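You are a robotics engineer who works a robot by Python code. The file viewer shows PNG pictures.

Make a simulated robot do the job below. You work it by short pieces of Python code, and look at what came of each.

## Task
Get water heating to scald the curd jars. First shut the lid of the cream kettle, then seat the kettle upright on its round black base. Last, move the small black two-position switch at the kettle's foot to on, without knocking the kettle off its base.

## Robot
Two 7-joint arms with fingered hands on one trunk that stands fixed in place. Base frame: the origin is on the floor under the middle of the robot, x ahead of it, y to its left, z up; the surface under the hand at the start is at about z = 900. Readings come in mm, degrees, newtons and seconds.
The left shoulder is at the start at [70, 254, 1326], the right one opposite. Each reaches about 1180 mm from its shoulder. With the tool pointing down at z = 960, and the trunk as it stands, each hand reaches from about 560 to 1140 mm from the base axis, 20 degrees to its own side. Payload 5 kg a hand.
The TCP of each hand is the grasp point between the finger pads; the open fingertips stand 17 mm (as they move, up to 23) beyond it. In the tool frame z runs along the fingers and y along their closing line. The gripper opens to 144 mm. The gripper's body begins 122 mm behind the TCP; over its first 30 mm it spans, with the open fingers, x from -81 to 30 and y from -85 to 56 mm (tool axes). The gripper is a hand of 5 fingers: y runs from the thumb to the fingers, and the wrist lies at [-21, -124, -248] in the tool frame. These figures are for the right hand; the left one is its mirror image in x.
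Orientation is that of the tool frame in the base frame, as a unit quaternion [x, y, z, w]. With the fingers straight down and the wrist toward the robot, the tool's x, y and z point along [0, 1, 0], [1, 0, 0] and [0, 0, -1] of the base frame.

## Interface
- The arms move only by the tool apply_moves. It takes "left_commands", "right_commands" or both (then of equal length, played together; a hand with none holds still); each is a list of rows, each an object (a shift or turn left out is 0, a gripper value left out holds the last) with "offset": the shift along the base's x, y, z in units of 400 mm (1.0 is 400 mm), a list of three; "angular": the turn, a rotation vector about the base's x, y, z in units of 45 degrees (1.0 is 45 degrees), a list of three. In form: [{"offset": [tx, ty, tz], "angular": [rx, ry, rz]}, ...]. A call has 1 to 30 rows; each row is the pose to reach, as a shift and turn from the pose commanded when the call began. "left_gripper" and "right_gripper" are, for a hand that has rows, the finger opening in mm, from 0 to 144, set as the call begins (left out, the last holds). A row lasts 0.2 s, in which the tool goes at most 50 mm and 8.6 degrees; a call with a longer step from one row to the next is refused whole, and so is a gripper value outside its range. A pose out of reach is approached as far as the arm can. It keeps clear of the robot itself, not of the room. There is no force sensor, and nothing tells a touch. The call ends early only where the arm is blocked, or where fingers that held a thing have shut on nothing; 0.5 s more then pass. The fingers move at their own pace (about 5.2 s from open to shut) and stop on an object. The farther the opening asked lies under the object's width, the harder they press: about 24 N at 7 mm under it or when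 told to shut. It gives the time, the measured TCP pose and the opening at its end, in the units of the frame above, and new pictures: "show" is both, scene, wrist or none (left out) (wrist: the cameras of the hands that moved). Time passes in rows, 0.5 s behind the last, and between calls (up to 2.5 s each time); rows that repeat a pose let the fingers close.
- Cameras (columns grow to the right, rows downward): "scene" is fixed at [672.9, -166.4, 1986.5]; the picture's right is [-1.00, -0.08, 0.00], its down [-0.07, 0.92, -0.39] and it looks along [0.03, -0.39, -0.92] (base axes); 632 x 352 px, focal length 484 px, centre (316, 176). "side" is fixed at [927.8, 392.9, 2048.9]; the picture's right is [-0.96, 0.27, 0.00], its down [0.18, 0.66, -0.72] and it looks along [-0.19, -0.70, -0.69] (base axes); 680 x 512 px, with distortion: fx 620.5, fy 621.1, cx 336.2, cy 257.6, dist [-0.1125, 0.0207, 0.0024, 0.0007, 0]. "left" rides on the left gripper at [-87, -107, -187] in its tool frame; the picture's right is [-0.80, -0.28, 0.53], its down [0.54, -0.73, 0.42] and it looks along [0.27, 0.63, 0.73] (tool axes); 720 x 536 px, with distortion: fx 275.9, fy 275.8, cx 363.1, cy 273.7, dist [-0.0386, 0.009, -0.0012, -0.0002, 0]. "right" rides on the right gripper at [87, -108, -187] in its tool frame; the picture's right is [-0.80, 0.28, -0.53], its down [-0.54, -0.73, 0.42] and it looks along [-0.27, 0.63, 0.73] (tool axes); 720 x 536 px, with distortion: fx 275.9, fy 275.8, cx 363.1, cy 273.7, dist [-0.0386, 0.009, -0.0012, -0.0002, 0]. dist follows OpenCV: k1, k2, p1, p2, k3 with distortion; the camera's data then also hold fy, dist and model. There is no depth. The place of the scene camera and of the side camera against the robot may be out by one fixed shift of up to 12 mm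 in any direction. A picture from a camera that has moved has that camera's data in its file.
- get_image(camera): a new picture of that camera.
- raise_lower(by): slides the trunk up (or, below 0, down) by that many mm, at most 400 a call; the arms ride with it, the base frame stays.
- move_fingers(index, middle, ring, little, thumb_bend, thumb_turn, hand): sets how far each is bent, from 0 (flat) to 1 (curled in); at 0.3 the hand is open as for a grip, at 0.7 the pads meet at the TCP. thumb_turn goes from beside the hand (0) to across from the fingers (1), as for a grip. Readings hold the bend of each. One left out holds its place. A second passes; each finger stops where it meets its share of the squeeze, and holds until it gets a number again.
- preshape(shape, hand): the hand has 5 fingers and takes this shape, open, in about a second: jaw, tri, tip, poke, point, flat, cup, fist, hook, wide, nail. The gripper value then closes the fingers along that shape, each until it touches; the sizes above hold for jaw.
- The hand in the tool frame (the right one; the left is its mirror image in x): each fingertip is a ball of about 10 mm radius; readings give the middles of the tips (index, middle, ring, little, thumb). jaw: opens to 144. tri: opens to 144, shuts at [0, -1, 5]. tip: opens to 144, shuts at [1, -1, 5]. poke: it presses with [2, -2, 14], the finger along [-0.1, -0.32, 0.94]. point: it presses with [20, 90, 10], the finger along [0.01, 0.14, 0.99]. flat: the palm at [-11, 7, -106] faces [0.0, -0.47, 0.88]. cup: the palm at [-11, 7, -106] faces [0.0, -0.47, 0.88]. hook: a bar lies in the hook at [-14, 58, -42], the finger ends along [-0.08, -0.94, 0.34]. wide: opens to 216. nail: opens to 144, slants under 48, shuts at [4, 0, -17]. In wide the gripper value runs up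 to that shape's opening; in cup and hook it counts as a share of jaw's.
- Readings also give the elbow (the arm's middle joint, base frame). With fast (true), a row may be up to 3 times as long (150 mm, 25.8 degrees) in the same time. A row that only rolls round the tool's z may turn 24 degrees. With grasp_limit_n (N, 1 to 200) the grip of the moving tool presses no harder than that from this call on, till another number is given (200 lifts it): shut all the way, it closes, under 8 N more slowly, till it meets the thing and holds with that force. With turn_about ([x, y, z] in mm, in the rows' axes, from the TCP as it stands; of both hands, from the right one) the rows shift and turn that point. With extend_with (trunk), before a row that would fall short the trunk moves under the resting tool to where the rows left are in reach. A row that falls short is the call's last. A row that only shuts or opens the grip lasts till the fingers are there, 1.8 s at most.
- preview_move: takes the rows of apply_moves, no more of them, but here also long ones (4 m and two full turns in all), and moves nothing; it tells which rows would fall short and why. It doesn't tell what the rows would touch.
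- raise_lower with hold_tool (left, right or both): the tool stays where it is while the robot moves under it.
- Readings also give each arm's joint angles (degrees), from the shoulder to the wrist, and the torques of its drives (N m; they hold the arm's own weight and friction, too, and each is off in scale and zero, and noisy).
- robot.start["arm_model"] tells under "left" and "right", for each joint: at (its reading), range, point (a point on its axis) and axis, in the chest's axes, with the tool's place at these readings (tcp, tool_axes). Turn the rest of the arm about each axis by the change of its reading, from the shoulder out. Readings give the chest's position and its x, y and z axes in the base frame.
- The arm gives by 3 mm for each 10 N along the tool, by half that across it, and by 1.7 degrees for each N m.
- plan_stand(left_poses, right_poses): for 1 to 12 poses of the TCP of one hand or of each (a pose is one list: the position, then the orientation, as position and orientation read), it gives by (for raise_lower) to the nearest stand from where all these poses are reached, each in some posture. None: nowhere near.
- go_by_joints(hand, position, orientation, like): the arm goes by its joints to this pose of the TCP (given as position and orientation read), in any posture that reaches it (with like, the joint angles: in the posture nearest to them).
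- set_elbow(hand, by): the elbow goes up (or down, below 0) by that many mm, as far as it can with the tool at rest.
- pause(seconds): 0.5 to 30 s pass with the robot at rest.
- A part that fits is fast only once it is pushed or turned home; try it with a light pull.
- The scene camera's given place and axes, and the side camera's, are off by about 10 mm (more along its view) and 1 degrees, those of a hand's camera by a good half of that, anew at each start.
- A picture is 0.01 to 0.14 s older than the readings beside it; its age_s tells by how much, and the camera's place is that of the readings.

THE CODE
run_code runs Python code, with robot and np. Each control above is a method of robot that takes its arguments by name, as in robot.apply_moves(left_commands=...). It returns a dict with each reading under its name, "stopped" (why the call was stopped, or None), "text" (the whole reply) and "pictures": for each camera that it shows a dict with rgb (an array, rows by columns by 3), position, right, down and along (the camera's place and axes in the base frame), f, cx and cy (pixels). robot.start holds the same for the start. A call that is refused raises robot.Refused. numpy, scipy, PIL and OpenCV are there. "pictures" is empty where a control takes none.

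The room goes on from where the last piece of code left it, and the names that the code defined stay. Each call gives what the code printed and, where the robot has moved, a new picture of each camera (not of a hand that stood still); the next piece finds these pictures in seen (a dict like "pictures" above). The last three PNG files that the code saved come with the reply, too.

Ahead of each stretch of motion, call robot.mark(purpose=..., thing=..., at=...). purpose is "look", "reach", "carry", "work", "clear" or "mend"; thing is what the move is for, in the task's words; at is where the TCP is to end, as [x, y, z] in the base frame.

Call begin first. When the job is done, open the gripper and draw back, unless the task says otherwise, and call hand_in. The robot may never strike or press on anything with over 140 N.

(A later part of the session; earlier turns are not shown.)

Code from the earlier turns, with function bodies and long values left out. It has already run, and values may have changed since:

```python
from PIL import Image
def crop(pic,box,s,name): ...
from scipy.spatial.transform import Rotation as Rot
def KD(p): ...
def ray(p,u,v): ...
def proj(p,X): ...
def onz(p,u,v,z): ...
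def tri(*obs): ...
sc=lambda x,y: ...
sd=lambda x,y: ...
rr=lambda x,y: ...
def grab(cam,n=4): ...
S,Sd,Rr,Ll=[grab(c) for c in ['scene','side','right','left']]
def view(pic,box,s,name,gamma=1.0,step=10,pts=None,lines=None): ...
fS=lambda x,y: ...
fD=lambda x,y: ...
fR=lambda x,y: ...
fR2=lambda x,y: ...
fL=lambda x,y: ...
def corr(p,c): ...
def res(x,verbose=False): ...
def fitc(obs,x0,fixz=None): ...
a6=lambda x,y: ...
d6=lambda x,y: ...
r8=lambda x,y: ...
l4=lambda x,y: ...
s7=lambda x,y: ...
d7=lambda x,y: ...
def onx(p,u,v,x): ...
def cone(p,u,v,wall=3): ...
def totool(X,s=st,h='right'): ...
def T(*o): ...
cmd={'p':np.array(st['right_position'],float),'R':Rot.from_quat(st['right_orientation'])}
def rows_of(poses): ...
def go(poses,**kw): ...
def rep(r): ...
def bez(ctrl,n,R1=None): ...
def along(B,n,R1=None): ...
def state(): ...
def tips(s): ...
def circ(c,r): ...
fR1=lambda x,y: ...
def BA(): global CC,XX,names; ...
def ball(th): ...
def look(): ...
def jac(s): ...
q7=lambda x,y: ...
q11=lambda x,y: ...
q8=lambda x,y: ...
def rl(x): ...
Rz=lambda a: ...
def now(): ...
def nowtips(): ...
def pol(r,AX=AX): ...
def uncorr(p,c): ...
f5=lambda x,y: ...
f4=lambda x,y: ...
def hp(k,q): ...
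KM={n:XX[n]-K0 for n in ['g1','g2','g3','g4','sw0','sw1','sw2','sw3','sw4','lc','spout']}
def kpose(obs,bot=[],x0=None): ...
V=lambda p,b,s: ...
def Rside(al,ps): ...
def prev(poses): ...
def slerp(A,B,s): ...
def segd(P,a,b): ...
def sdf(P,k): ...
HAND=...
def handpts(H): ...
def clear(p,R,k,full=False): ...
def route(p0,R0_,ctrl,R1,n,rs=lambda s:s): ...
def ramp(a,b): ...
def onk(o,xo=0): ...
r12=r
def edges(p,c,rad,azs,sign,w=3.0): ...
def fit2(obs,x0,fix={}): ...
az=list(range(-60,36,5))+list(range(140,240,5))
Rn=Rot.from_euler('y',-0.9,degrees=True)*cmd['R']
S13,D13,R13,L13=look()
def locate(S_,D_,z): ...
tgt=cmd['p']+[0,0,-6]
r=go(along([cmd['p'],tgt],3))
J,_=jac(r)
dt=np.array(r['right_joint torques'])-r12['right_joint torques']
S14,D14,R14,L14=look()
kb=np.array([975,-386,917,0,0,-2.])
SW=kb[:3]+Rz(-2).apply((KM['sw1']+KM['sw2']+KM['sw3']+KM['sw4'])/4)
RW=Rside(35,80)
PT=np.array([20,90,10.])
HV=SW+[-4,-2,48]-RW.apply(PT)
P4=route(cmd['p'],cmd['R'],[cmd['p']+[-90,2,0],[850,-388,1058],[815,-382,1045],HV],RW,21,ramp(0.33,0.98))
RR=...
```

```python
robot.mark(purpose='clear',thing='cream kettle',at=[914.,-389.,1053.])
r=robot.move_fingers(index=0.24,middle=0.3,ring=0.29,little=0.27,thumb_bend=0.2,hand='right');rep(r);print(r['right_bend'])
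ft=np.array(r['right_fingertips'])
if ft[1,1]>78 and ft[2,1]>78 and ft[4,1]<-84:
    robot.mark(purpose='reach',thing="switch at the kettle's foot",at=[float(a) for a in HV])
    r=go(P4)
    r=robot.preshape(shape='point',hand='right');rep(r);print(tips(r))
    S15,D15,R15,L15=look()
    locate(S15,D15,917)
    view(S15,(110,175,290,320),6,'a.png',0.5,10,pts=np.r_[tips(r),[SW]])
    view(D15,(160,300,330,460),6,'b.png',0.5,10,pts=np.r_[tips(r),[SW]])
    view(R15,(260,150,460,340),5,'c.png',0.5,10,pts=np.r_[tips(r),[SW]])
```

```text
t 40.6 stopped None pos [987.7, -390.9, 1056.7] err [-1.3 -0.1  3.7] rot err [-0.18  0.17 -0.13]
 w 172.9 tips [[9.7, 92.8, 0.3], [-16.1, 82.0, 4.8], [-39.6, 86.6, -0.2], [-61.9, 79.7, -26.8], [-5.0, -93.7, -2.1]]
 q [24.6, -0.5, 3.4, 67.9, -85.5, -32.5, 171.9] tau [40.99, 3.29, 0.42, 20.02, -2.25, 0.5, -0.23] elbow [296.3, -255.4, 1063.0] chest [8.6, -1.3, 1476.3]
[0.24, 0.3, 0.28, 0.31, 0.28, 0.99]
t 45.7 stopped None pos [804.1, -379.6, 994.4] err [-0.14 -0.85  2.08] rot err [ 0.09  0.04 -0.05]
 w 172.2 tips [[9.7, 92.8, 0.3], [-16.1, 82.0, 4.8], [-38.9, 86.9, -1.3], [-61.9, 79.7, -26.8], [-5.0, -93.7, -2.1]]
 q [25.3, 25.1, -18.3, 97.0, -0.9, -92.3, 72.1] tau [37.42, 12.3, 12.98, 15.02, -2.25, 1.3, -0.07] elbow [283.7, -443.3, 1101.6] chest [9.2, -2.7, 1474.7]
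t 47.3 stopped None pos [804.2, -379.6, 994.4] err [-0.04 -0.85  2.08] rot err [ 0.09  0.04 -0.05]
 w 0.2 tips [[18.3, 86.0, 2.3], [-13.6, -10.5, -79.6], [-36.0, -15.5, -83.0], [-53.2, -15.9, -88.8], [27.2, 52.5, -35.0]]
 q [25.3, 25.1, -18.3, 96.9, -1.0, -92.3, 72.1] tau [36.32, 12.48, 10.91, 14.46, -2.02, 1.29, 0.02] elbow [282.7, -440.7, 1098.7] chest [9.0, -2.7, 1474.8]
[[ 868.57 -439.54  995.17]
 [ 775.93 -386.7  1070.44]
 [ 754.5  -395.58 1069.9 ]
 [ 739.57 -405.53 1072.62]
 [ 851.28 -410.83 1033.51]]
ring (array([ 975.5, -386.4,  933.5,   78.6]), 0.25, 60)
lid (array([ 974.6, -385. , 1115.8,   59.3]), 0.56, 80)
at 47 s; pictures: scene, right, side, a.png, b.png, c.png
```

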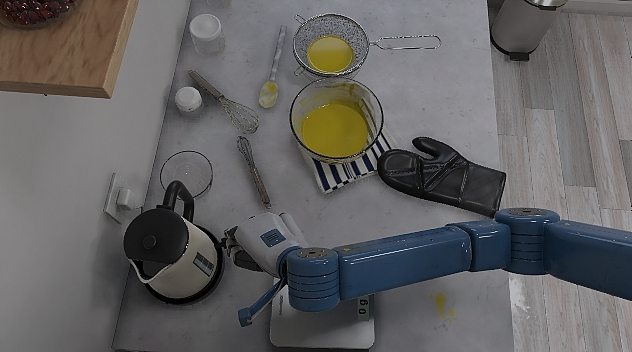

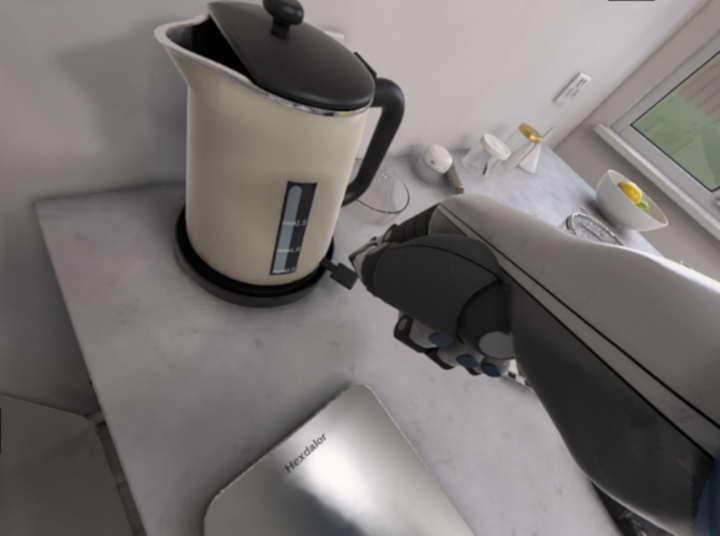

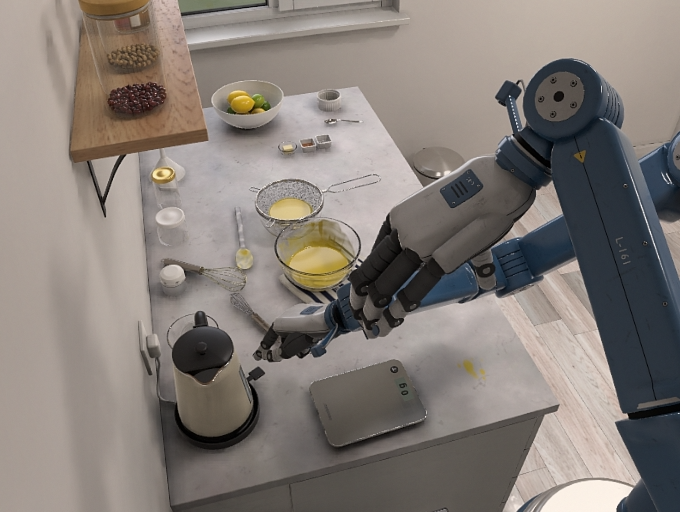

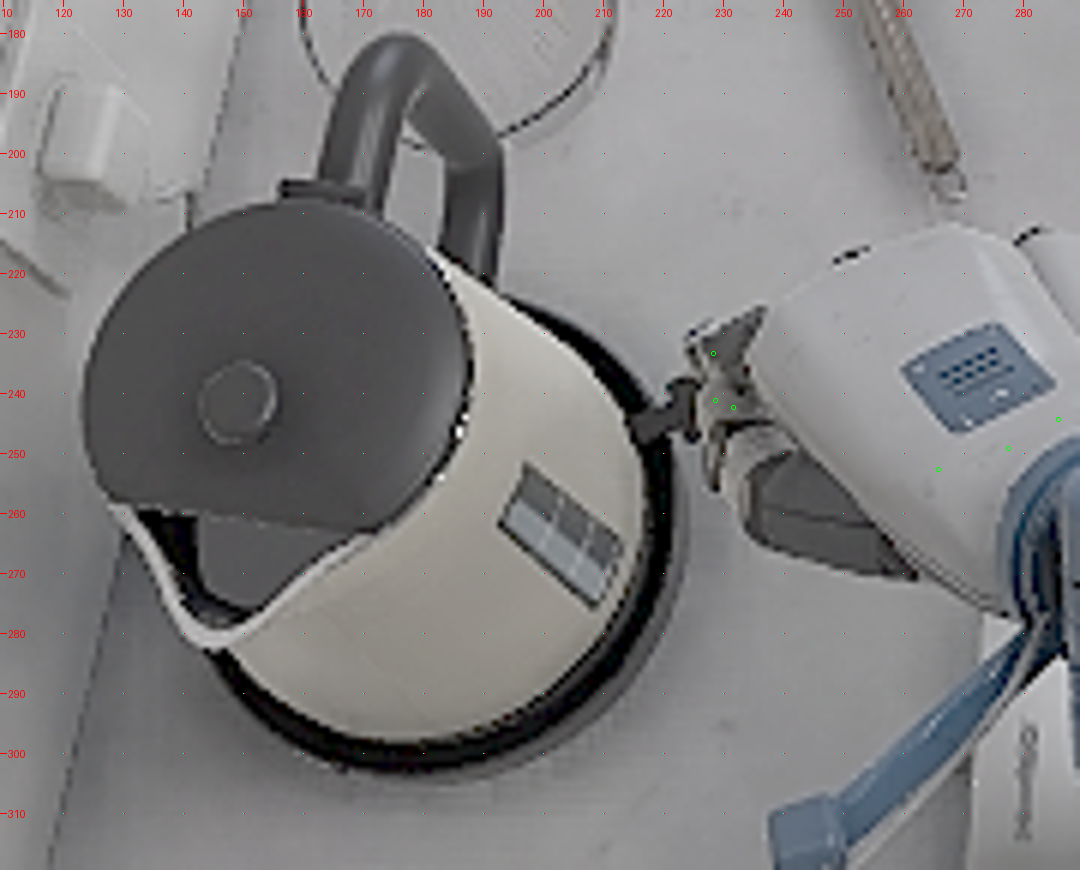

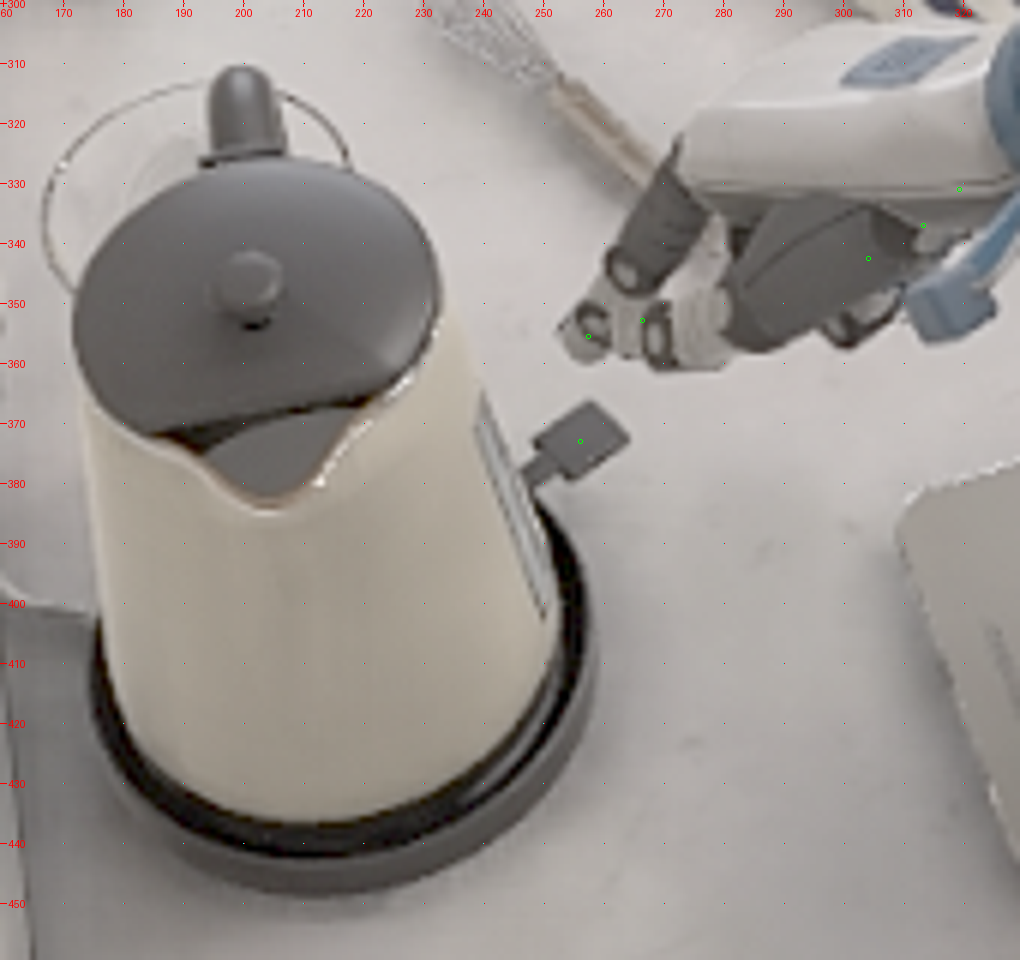

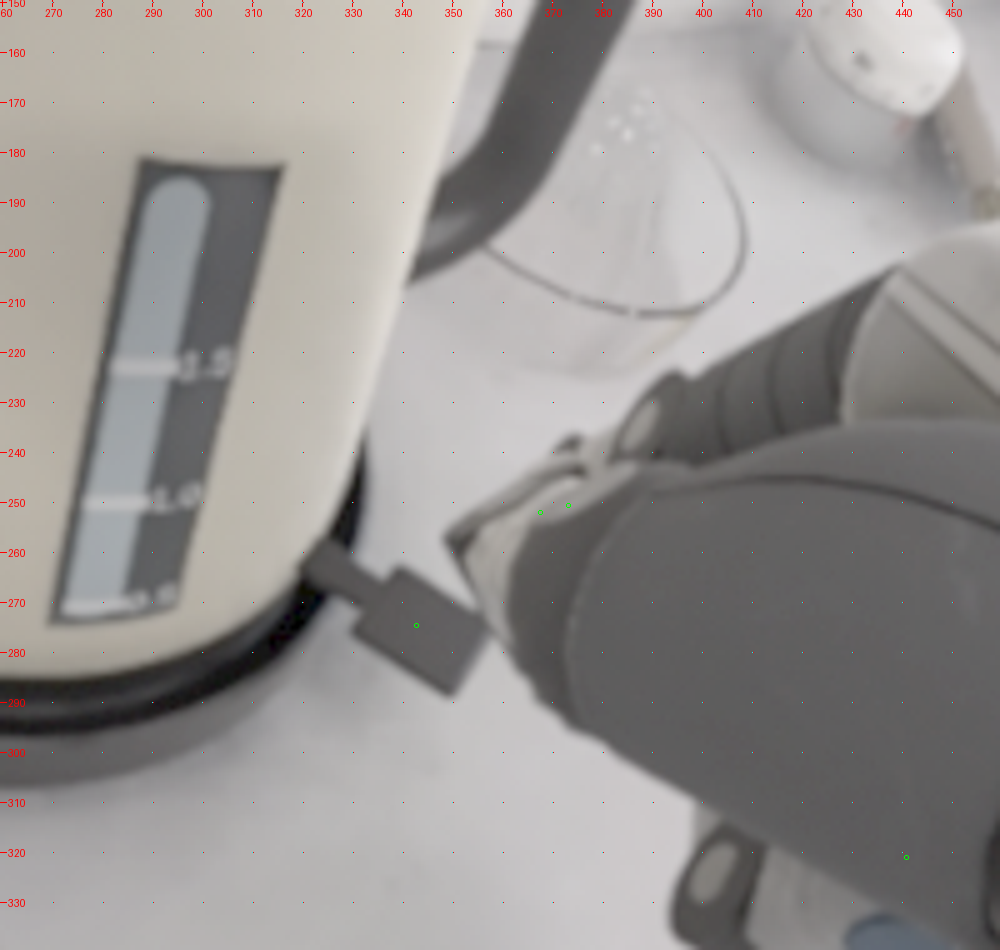

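```python
r15=r
d=np.array([875.5,-439,937])-tips(r)[0]
tgt=cmd['p']+d
robot.mark(purpose='work',thing="switch at the kettle's foot",at=[float(a) for a in tgt])
r=go(bez([cmd['p']+[d[0],d[1],-12],tgt+[0,0,25],tgt],9));print(tips(r)[0])
J,_=jac(r);print('dF',np.linalg.lstsq(J[:,:3],np.array(r['right_joint torques'])-r15['right_joint torques'],rcond=None)[0])
S16,D16,R16,L16=look()
locate(S16,D16,917)
view(D16,(160,300,330,460),6,'b.png',0.5,10,pts=[SW])
view(R16,(260,130,460,320),5,'c.png',0.5,10,pts=[SW])
view(L16,(480,160,640,290),6,'a.png',0.5,10,pts=[SW])
```

```text
t 49.4 stopped None pos [811.8, -378.2, 938.3] err [0.63 0.01 4.16] rot err [-0.02  0.01 -0.06]
 w 0.2 tips [[20.0, 89.5, 0.3], [-13.6, -9.6, -81.6], [-34.8, -14.6, -89.1], [-53.2, -14.1, -94.6], [25.1, 43.3, -38.5]]
 q [23.8, 24.1, -19.7, 91.4, -2.5, -85.7, 74.3] tau [34.9, 12.88, 11.97, 15.89, -2.16, 1.18, -0.05] elbow [275.0, -434.2, 1093.9] chest [9.2, -2.7, 1475.0]
[ 879.25 -440.26  941.49]
dF [-5.68  0.02  3.16]
ring (array([ 975.5, -386.4,  933.5,   78.6]), 0.24, 60)
lid (array([ 974.6, -385. , 1115.9,   59.3]), 0.55, 80)
at 49 s; pictures: scene, right, side, b.png, c.png, a.png
```

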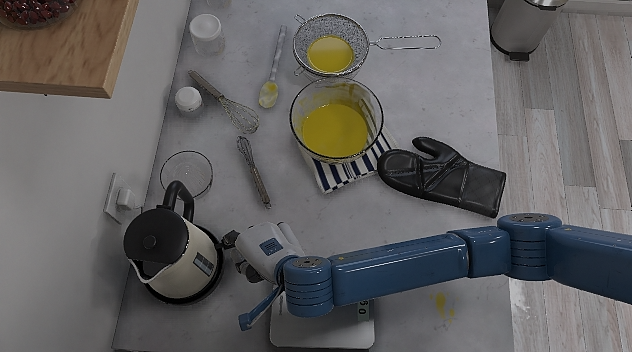

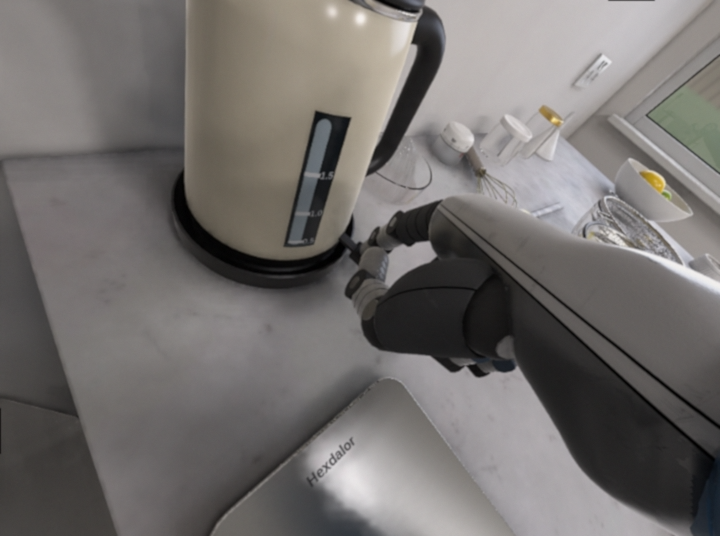

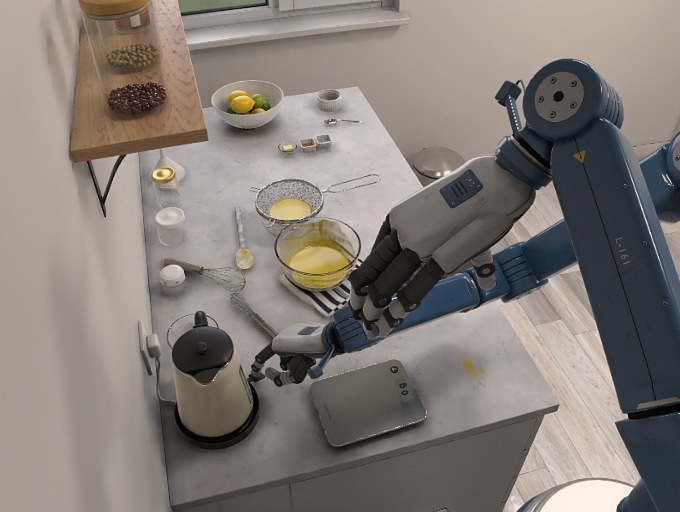

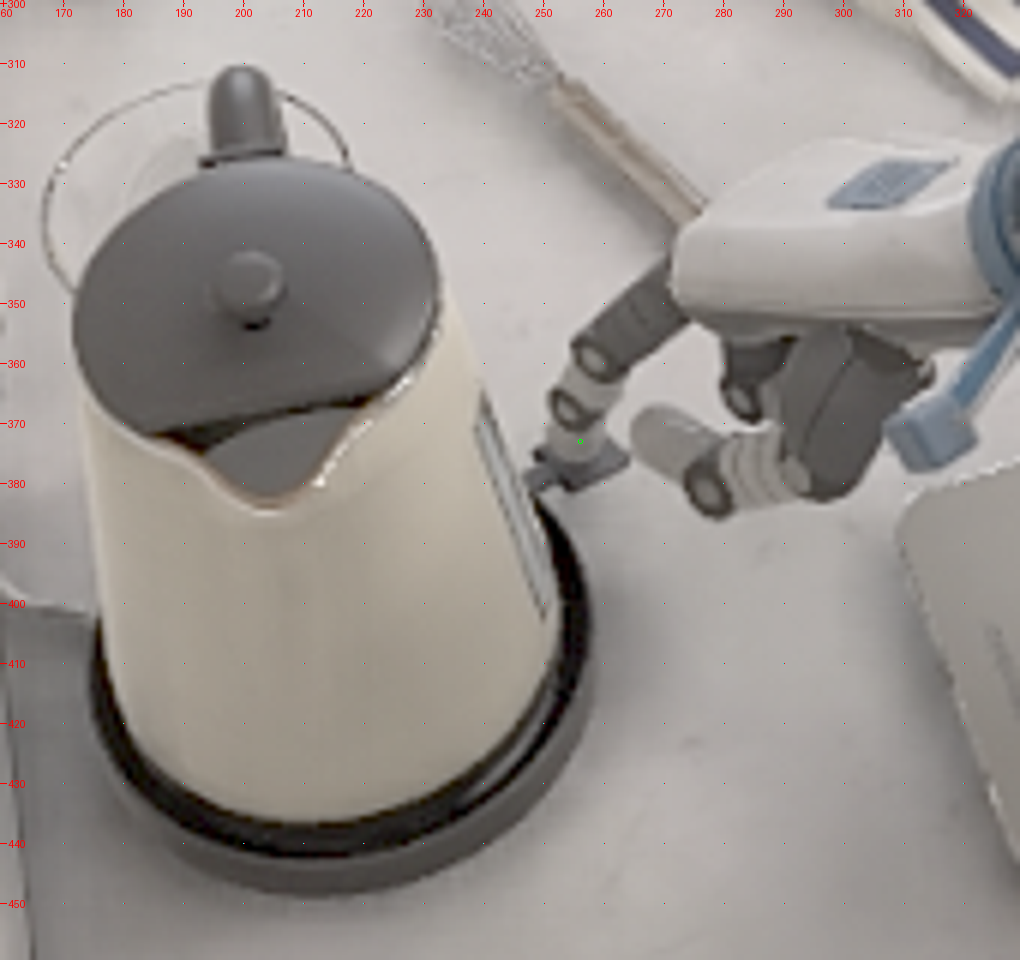

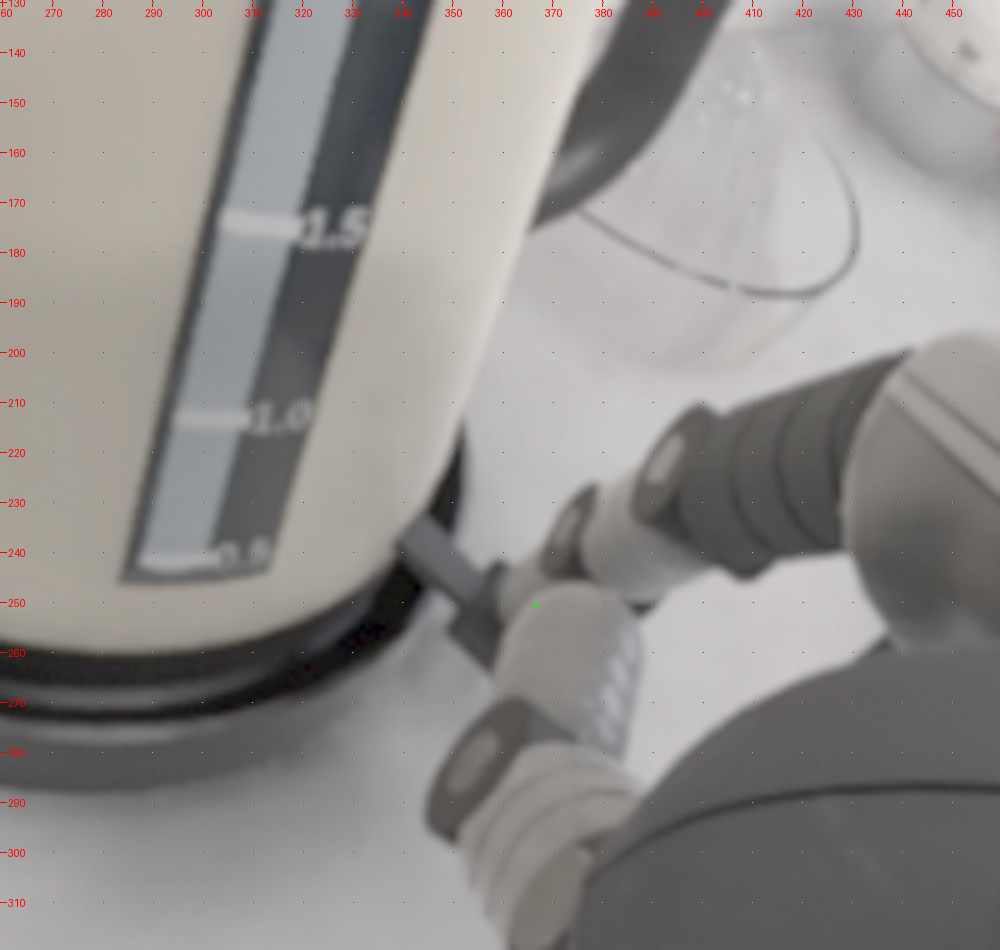

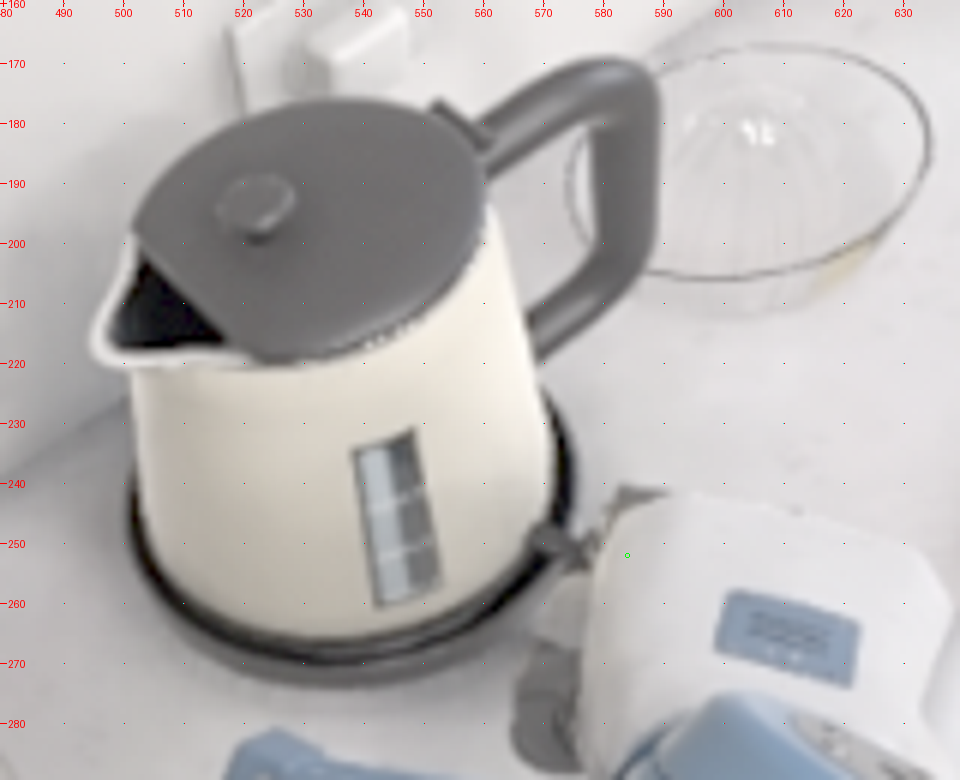

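```python
r16=r
tgt=cmd['p']+[1,0.5,-6]
robot.mark(purpose='work',thing="switch at the kettle's foot",at=[float(a) for a in tgt])
r=go(along([cmd['p'],tgt],3));print(tips(r)[0])
J,_=jac(r);print('dF',np.linalg.lstsq(J[:,:3],np.array(r['right_joint torques'])-r16['right_joint torques'],rcond=None)[0])
S17,D17,R17,L17=look()
locate(S17,D17,917)
ims=[]
for D_ in (D15,D16,D17):
    view(D_,(235,350,280,400),9,'t.png',0.5,10);ims.append(np.array(Image.open('t.png')))
import os;os.remove('t.png')
Image.fromarray(np.hstack(ims)).save('b.png')
view(R17,(300,190,420,300),8,'c.png',0.5,10,pts=[SW])
```

```text
t 50.4 stopped None pos [812.3, -377.5, 933.9] err [0.13 0.21 5.76] rot err [-0.79 -0.95 -0.27]
 w 136.3 tips [[19.4, 89.3, -0.5], [-13.6, -9.6, -81.6], [-34.8, -14.6, -89.1], [-53.2, -14.1, -94.6], [25.1, 43.3, -38.5]]
 q [23.4, 23.9, -20.1, 91.1, -4.0, -84.7, 75.1] tau [31.04, 10.16, 9.54, 11.29, -1.27, 1.1, -0.08] elbow [271.8, -434.3, 1092.3] chest [7.6, -1.6, 1475.0]
[ 878.72 -439.99  939.72]
dF [  7.41   1.   -11.14]
ring (array([ 975.6, -386.4,  933.6,   78.6]), 0.24, 60)
lid (array([ 974.6, -385.2, 1115.8,   59.3]), 0.53, 80)
at 50 s; pictures: scene, right, side, b.png, c.png
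```

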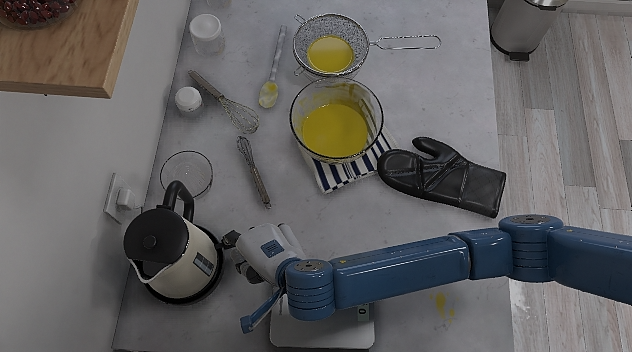

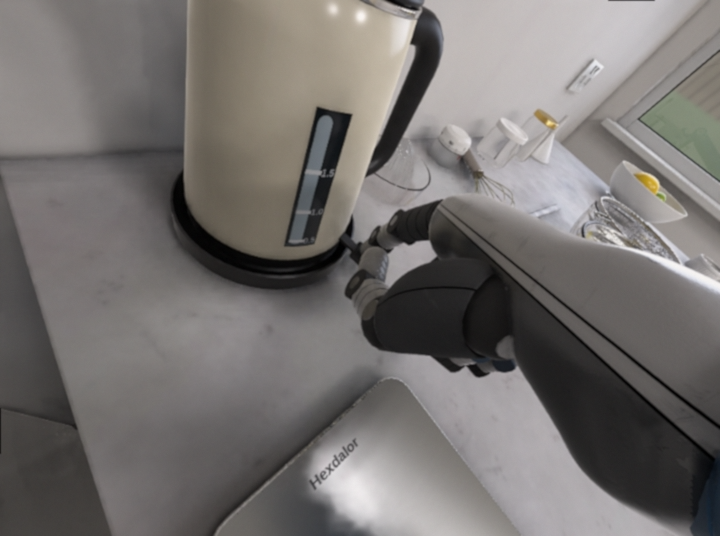

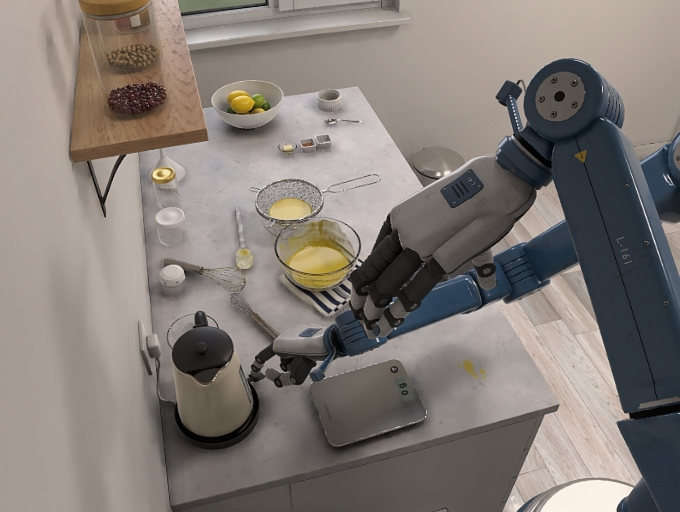

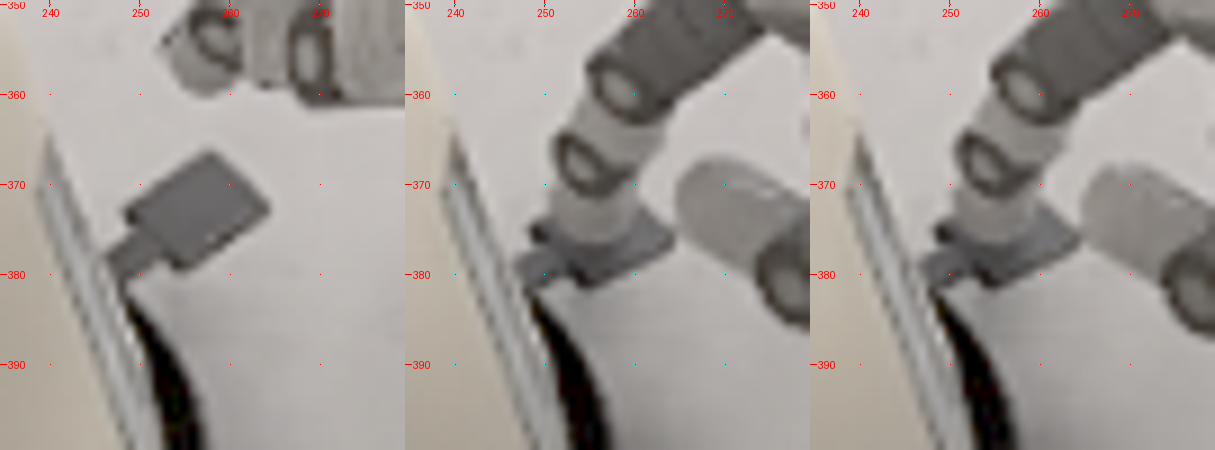

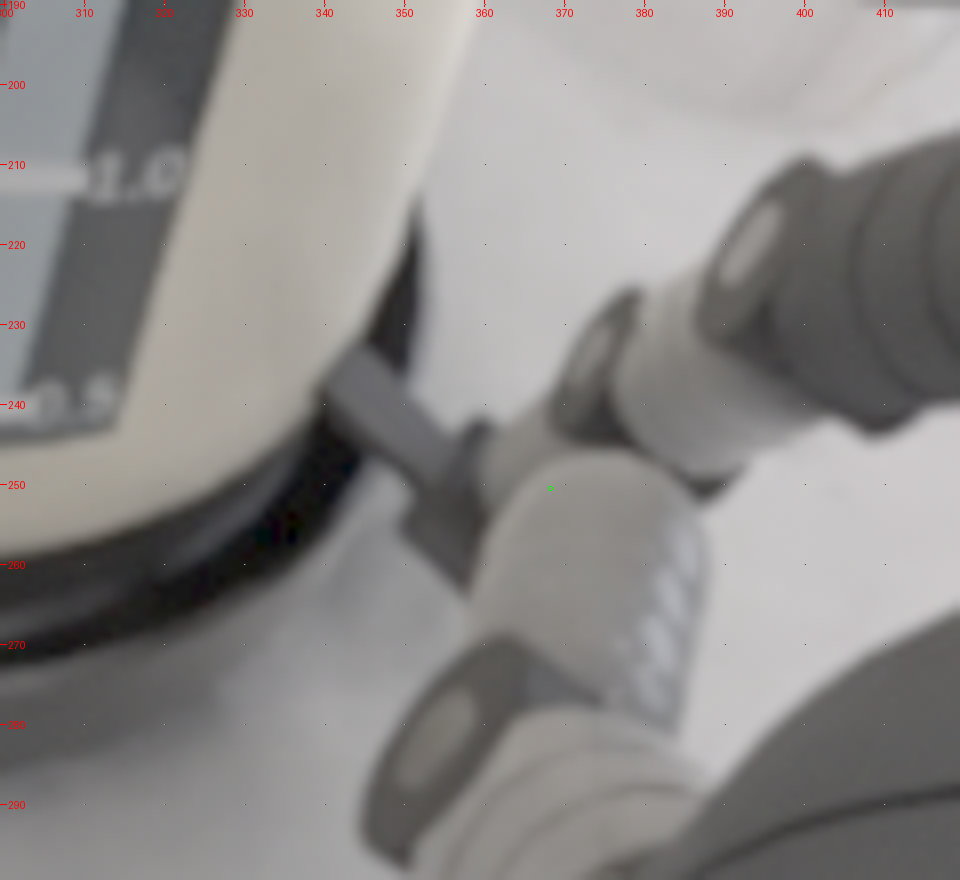

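```python
tgt=np.array([690,-390,1110.])
P5=bez([cmd['p']+[-5,0,90],tgt],9);print(prev(P5))
robot.mark(purpose='clear',thing="switch at the kettle's foot",at=[float(a) for a in tgt])
r=go(P5)
S18,D18,R18,L18=look()
locate(S18,D18,917)
ims=[]
for D_ in (D15,D17,D18):
    view(D_,(235,350,280,400),9,'t.png',0.5,10);ims.append(np.array(Image.open('t.png')))
os.remove('t.png')
Image.fromarray(np.hstack(ims)).save('b.png')
view(R18,(160,50,400,310),4,'c.png',0.6,20,pts=[SW])
Image.fromarray(np.vstack([S['rgb'],S18['rgb'],np.clip(np.abs(S['rgb'].astype(int)-S18['rgb'])*3,0,255).astype(np.uint8)])).save('a.png')
```

```text
every row is in reach
t 52.6 stopped None pos [690.7, -390.2, 1110.7] err [ 0.7 -0.2  0.7] rot err [ 0.13 -0.06 -0.16]
 w 0.2 tips [[20.7, 89.4, -0.5], [-13.6, -9.6, -81.6], [-34.8, -14.6, -89.1], [-53.2, -14.1, -94.6], [25.1, 43.3, -38.5]]
 q [20.6, 31.1, -12.0, 120.5, 4.4, -110.2, 70.3] tau [30.31, 15.77, 12.3, 11.15, -1.84, 1.3, -0.03] elbow [245.2, -488.7, 1107.7] chest [7.8, -2.5, 1475.1]
ring (array([ 975.6, -386.4,  933.5,   78.6]), 0.22, 60)
lid (array([ 974.8, -385.2, 1115.9,   59.1]), 0.48, 80)
at 53 s; pictures: scene, right, side, b.png, c.png, a.png
```

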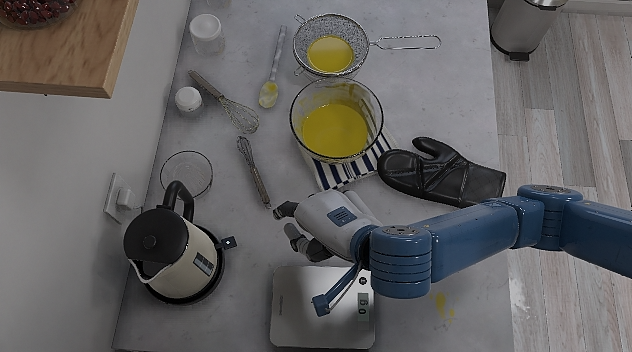

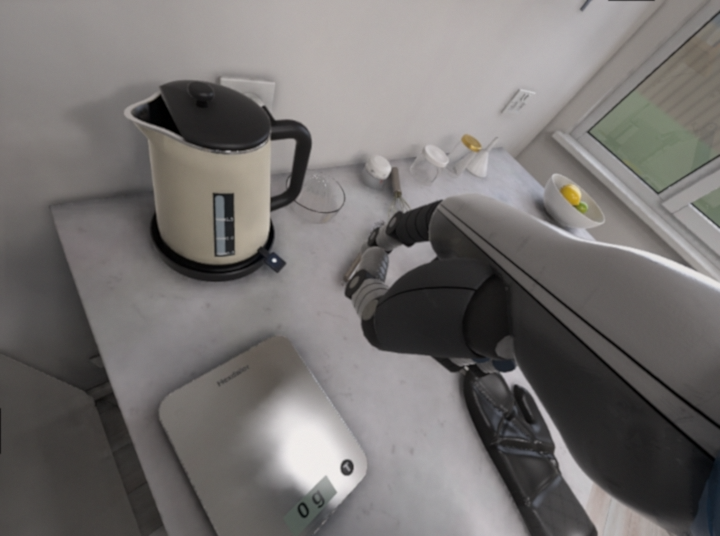

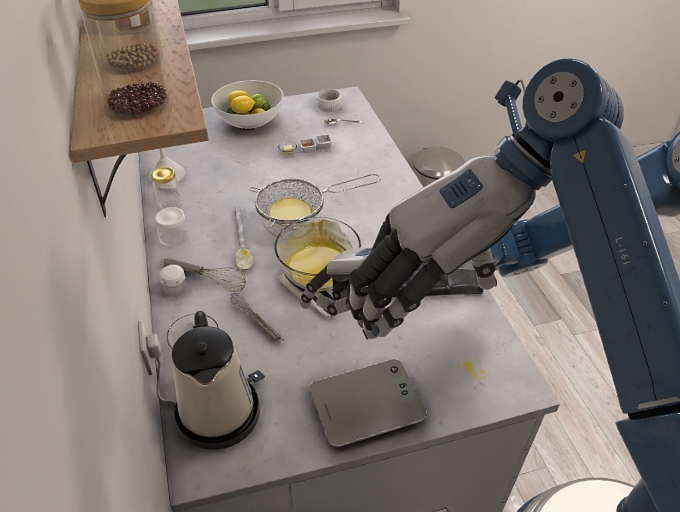

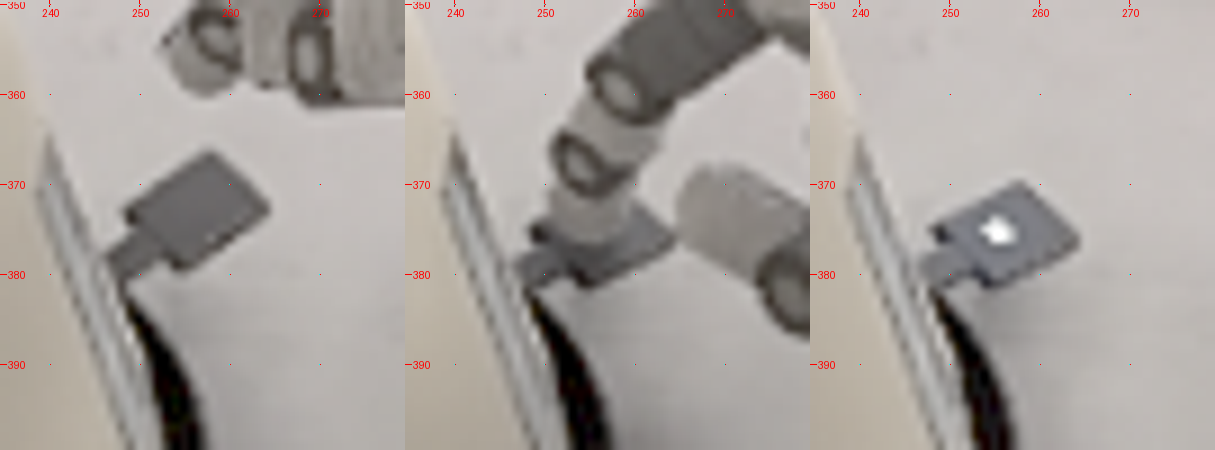

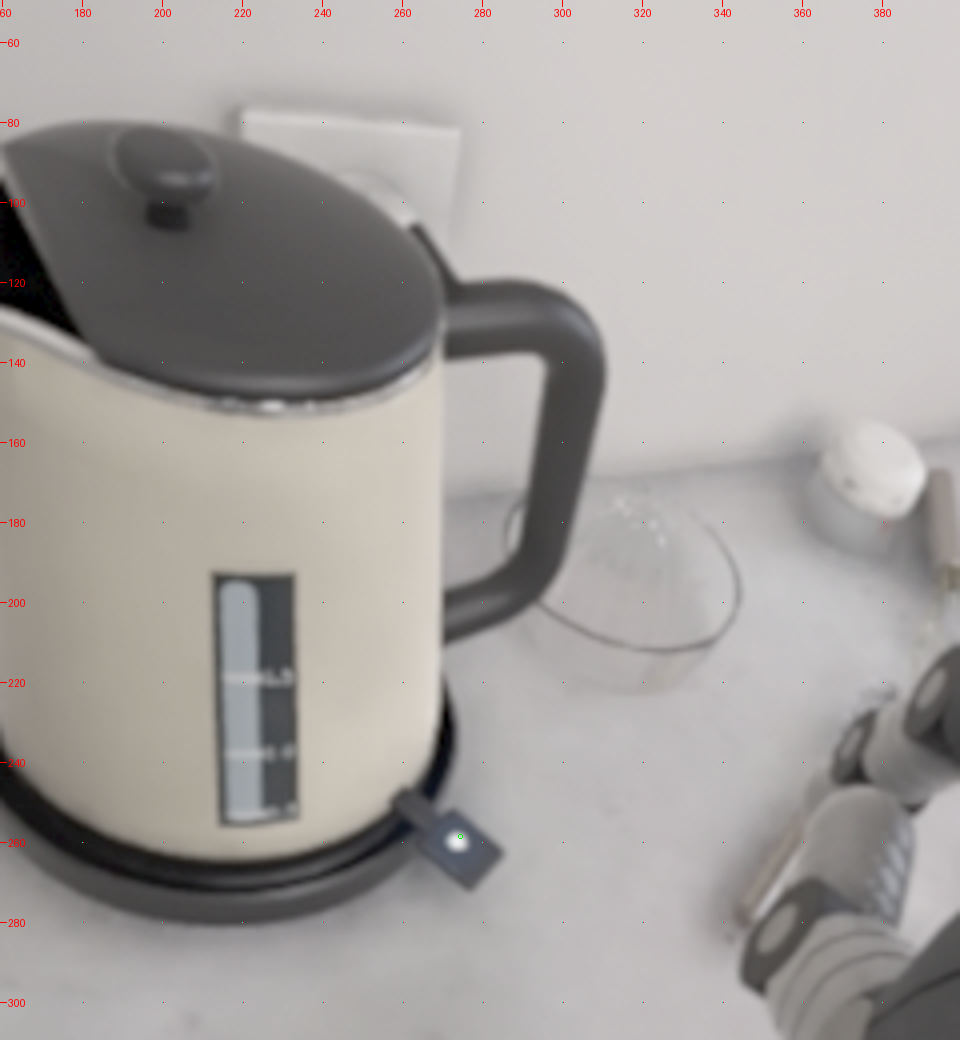

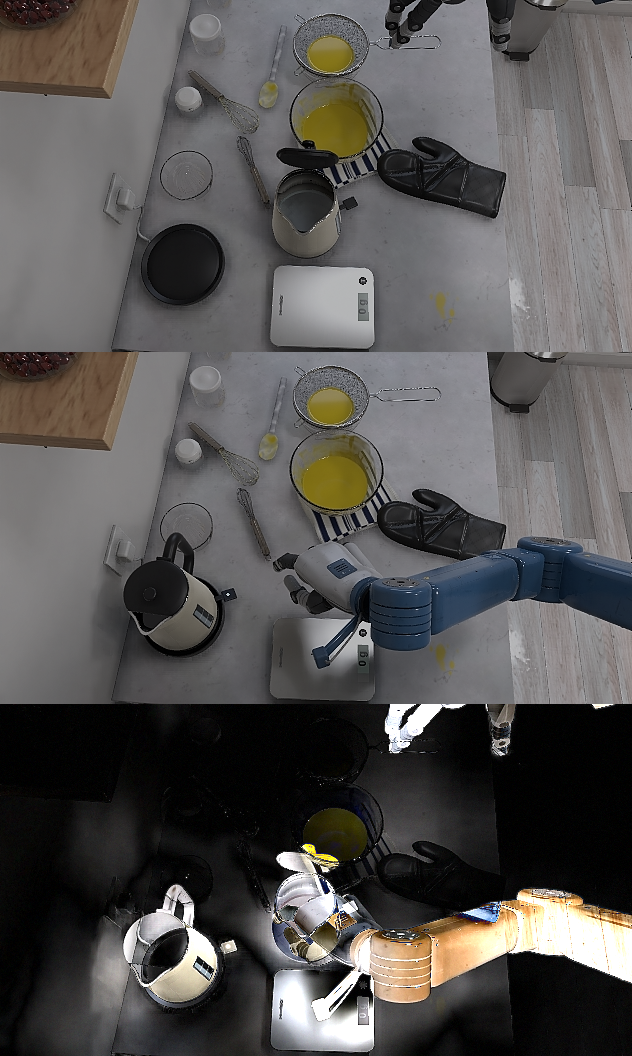

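```python
r=robot.preshape(shape='jaw',hand='right');rep(r)
```

```text
t 53.5 stopped None pos [690.7, -390.5, 1110.8] err [ 0.7 -0.5  0.8] rot err [0.15 0.18 0.07]
 w 131.1 tips [[8.7, 81.4, 4.9], [-16.0, 70.0, 6.0], [-39.2, 77.4, 2.4], [-60.6, 69.6, -20.8], [2.5, -73.2, 6.0]]
 q [20.6, 31.1, -12.0, 120.5, 4.5, -110.3, 70.2] tau [30.4, 14.99, 10.93, 12.44, -2.12, 1.28, -0.1] elbow [244.4, -492.9, 1108.4] chest [7.9, -2.6, 1475.1]
at 54 s; pictures: scene, right, side
```

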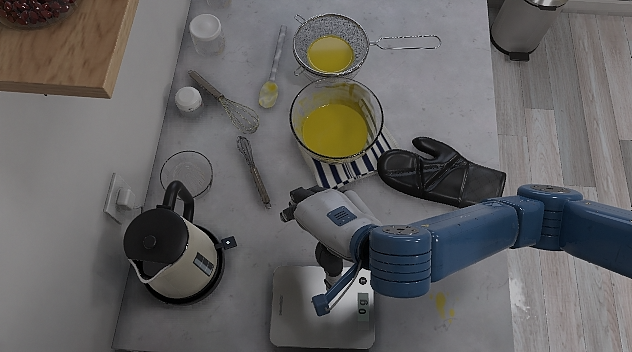

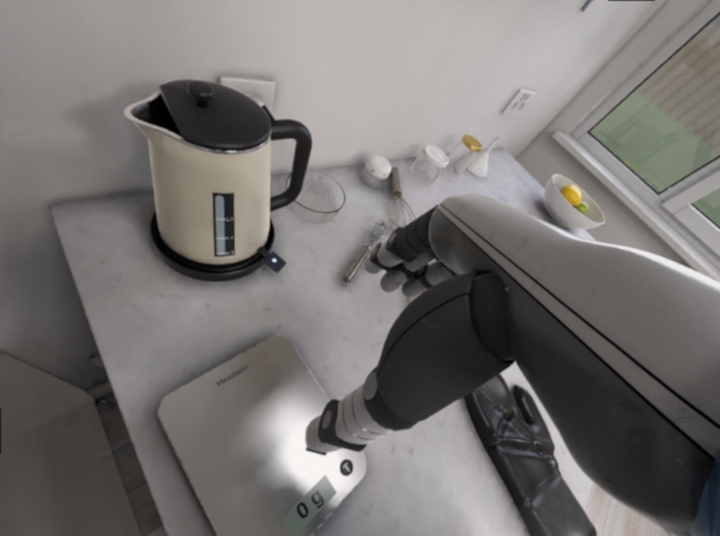

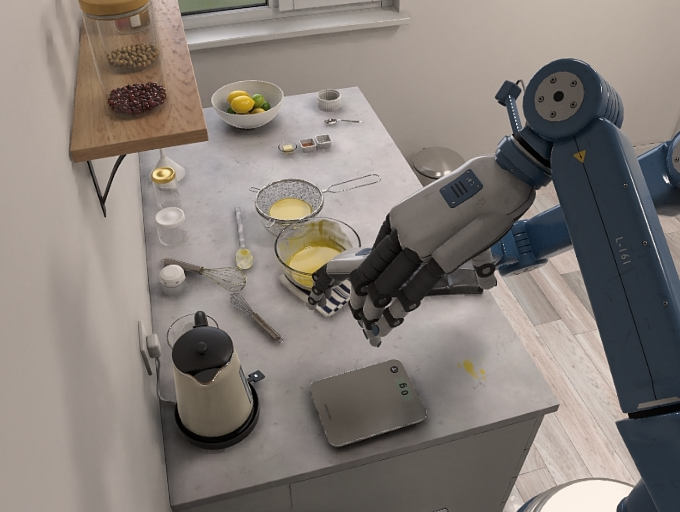

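Request:
hand_in()

```text
Handed in.
```

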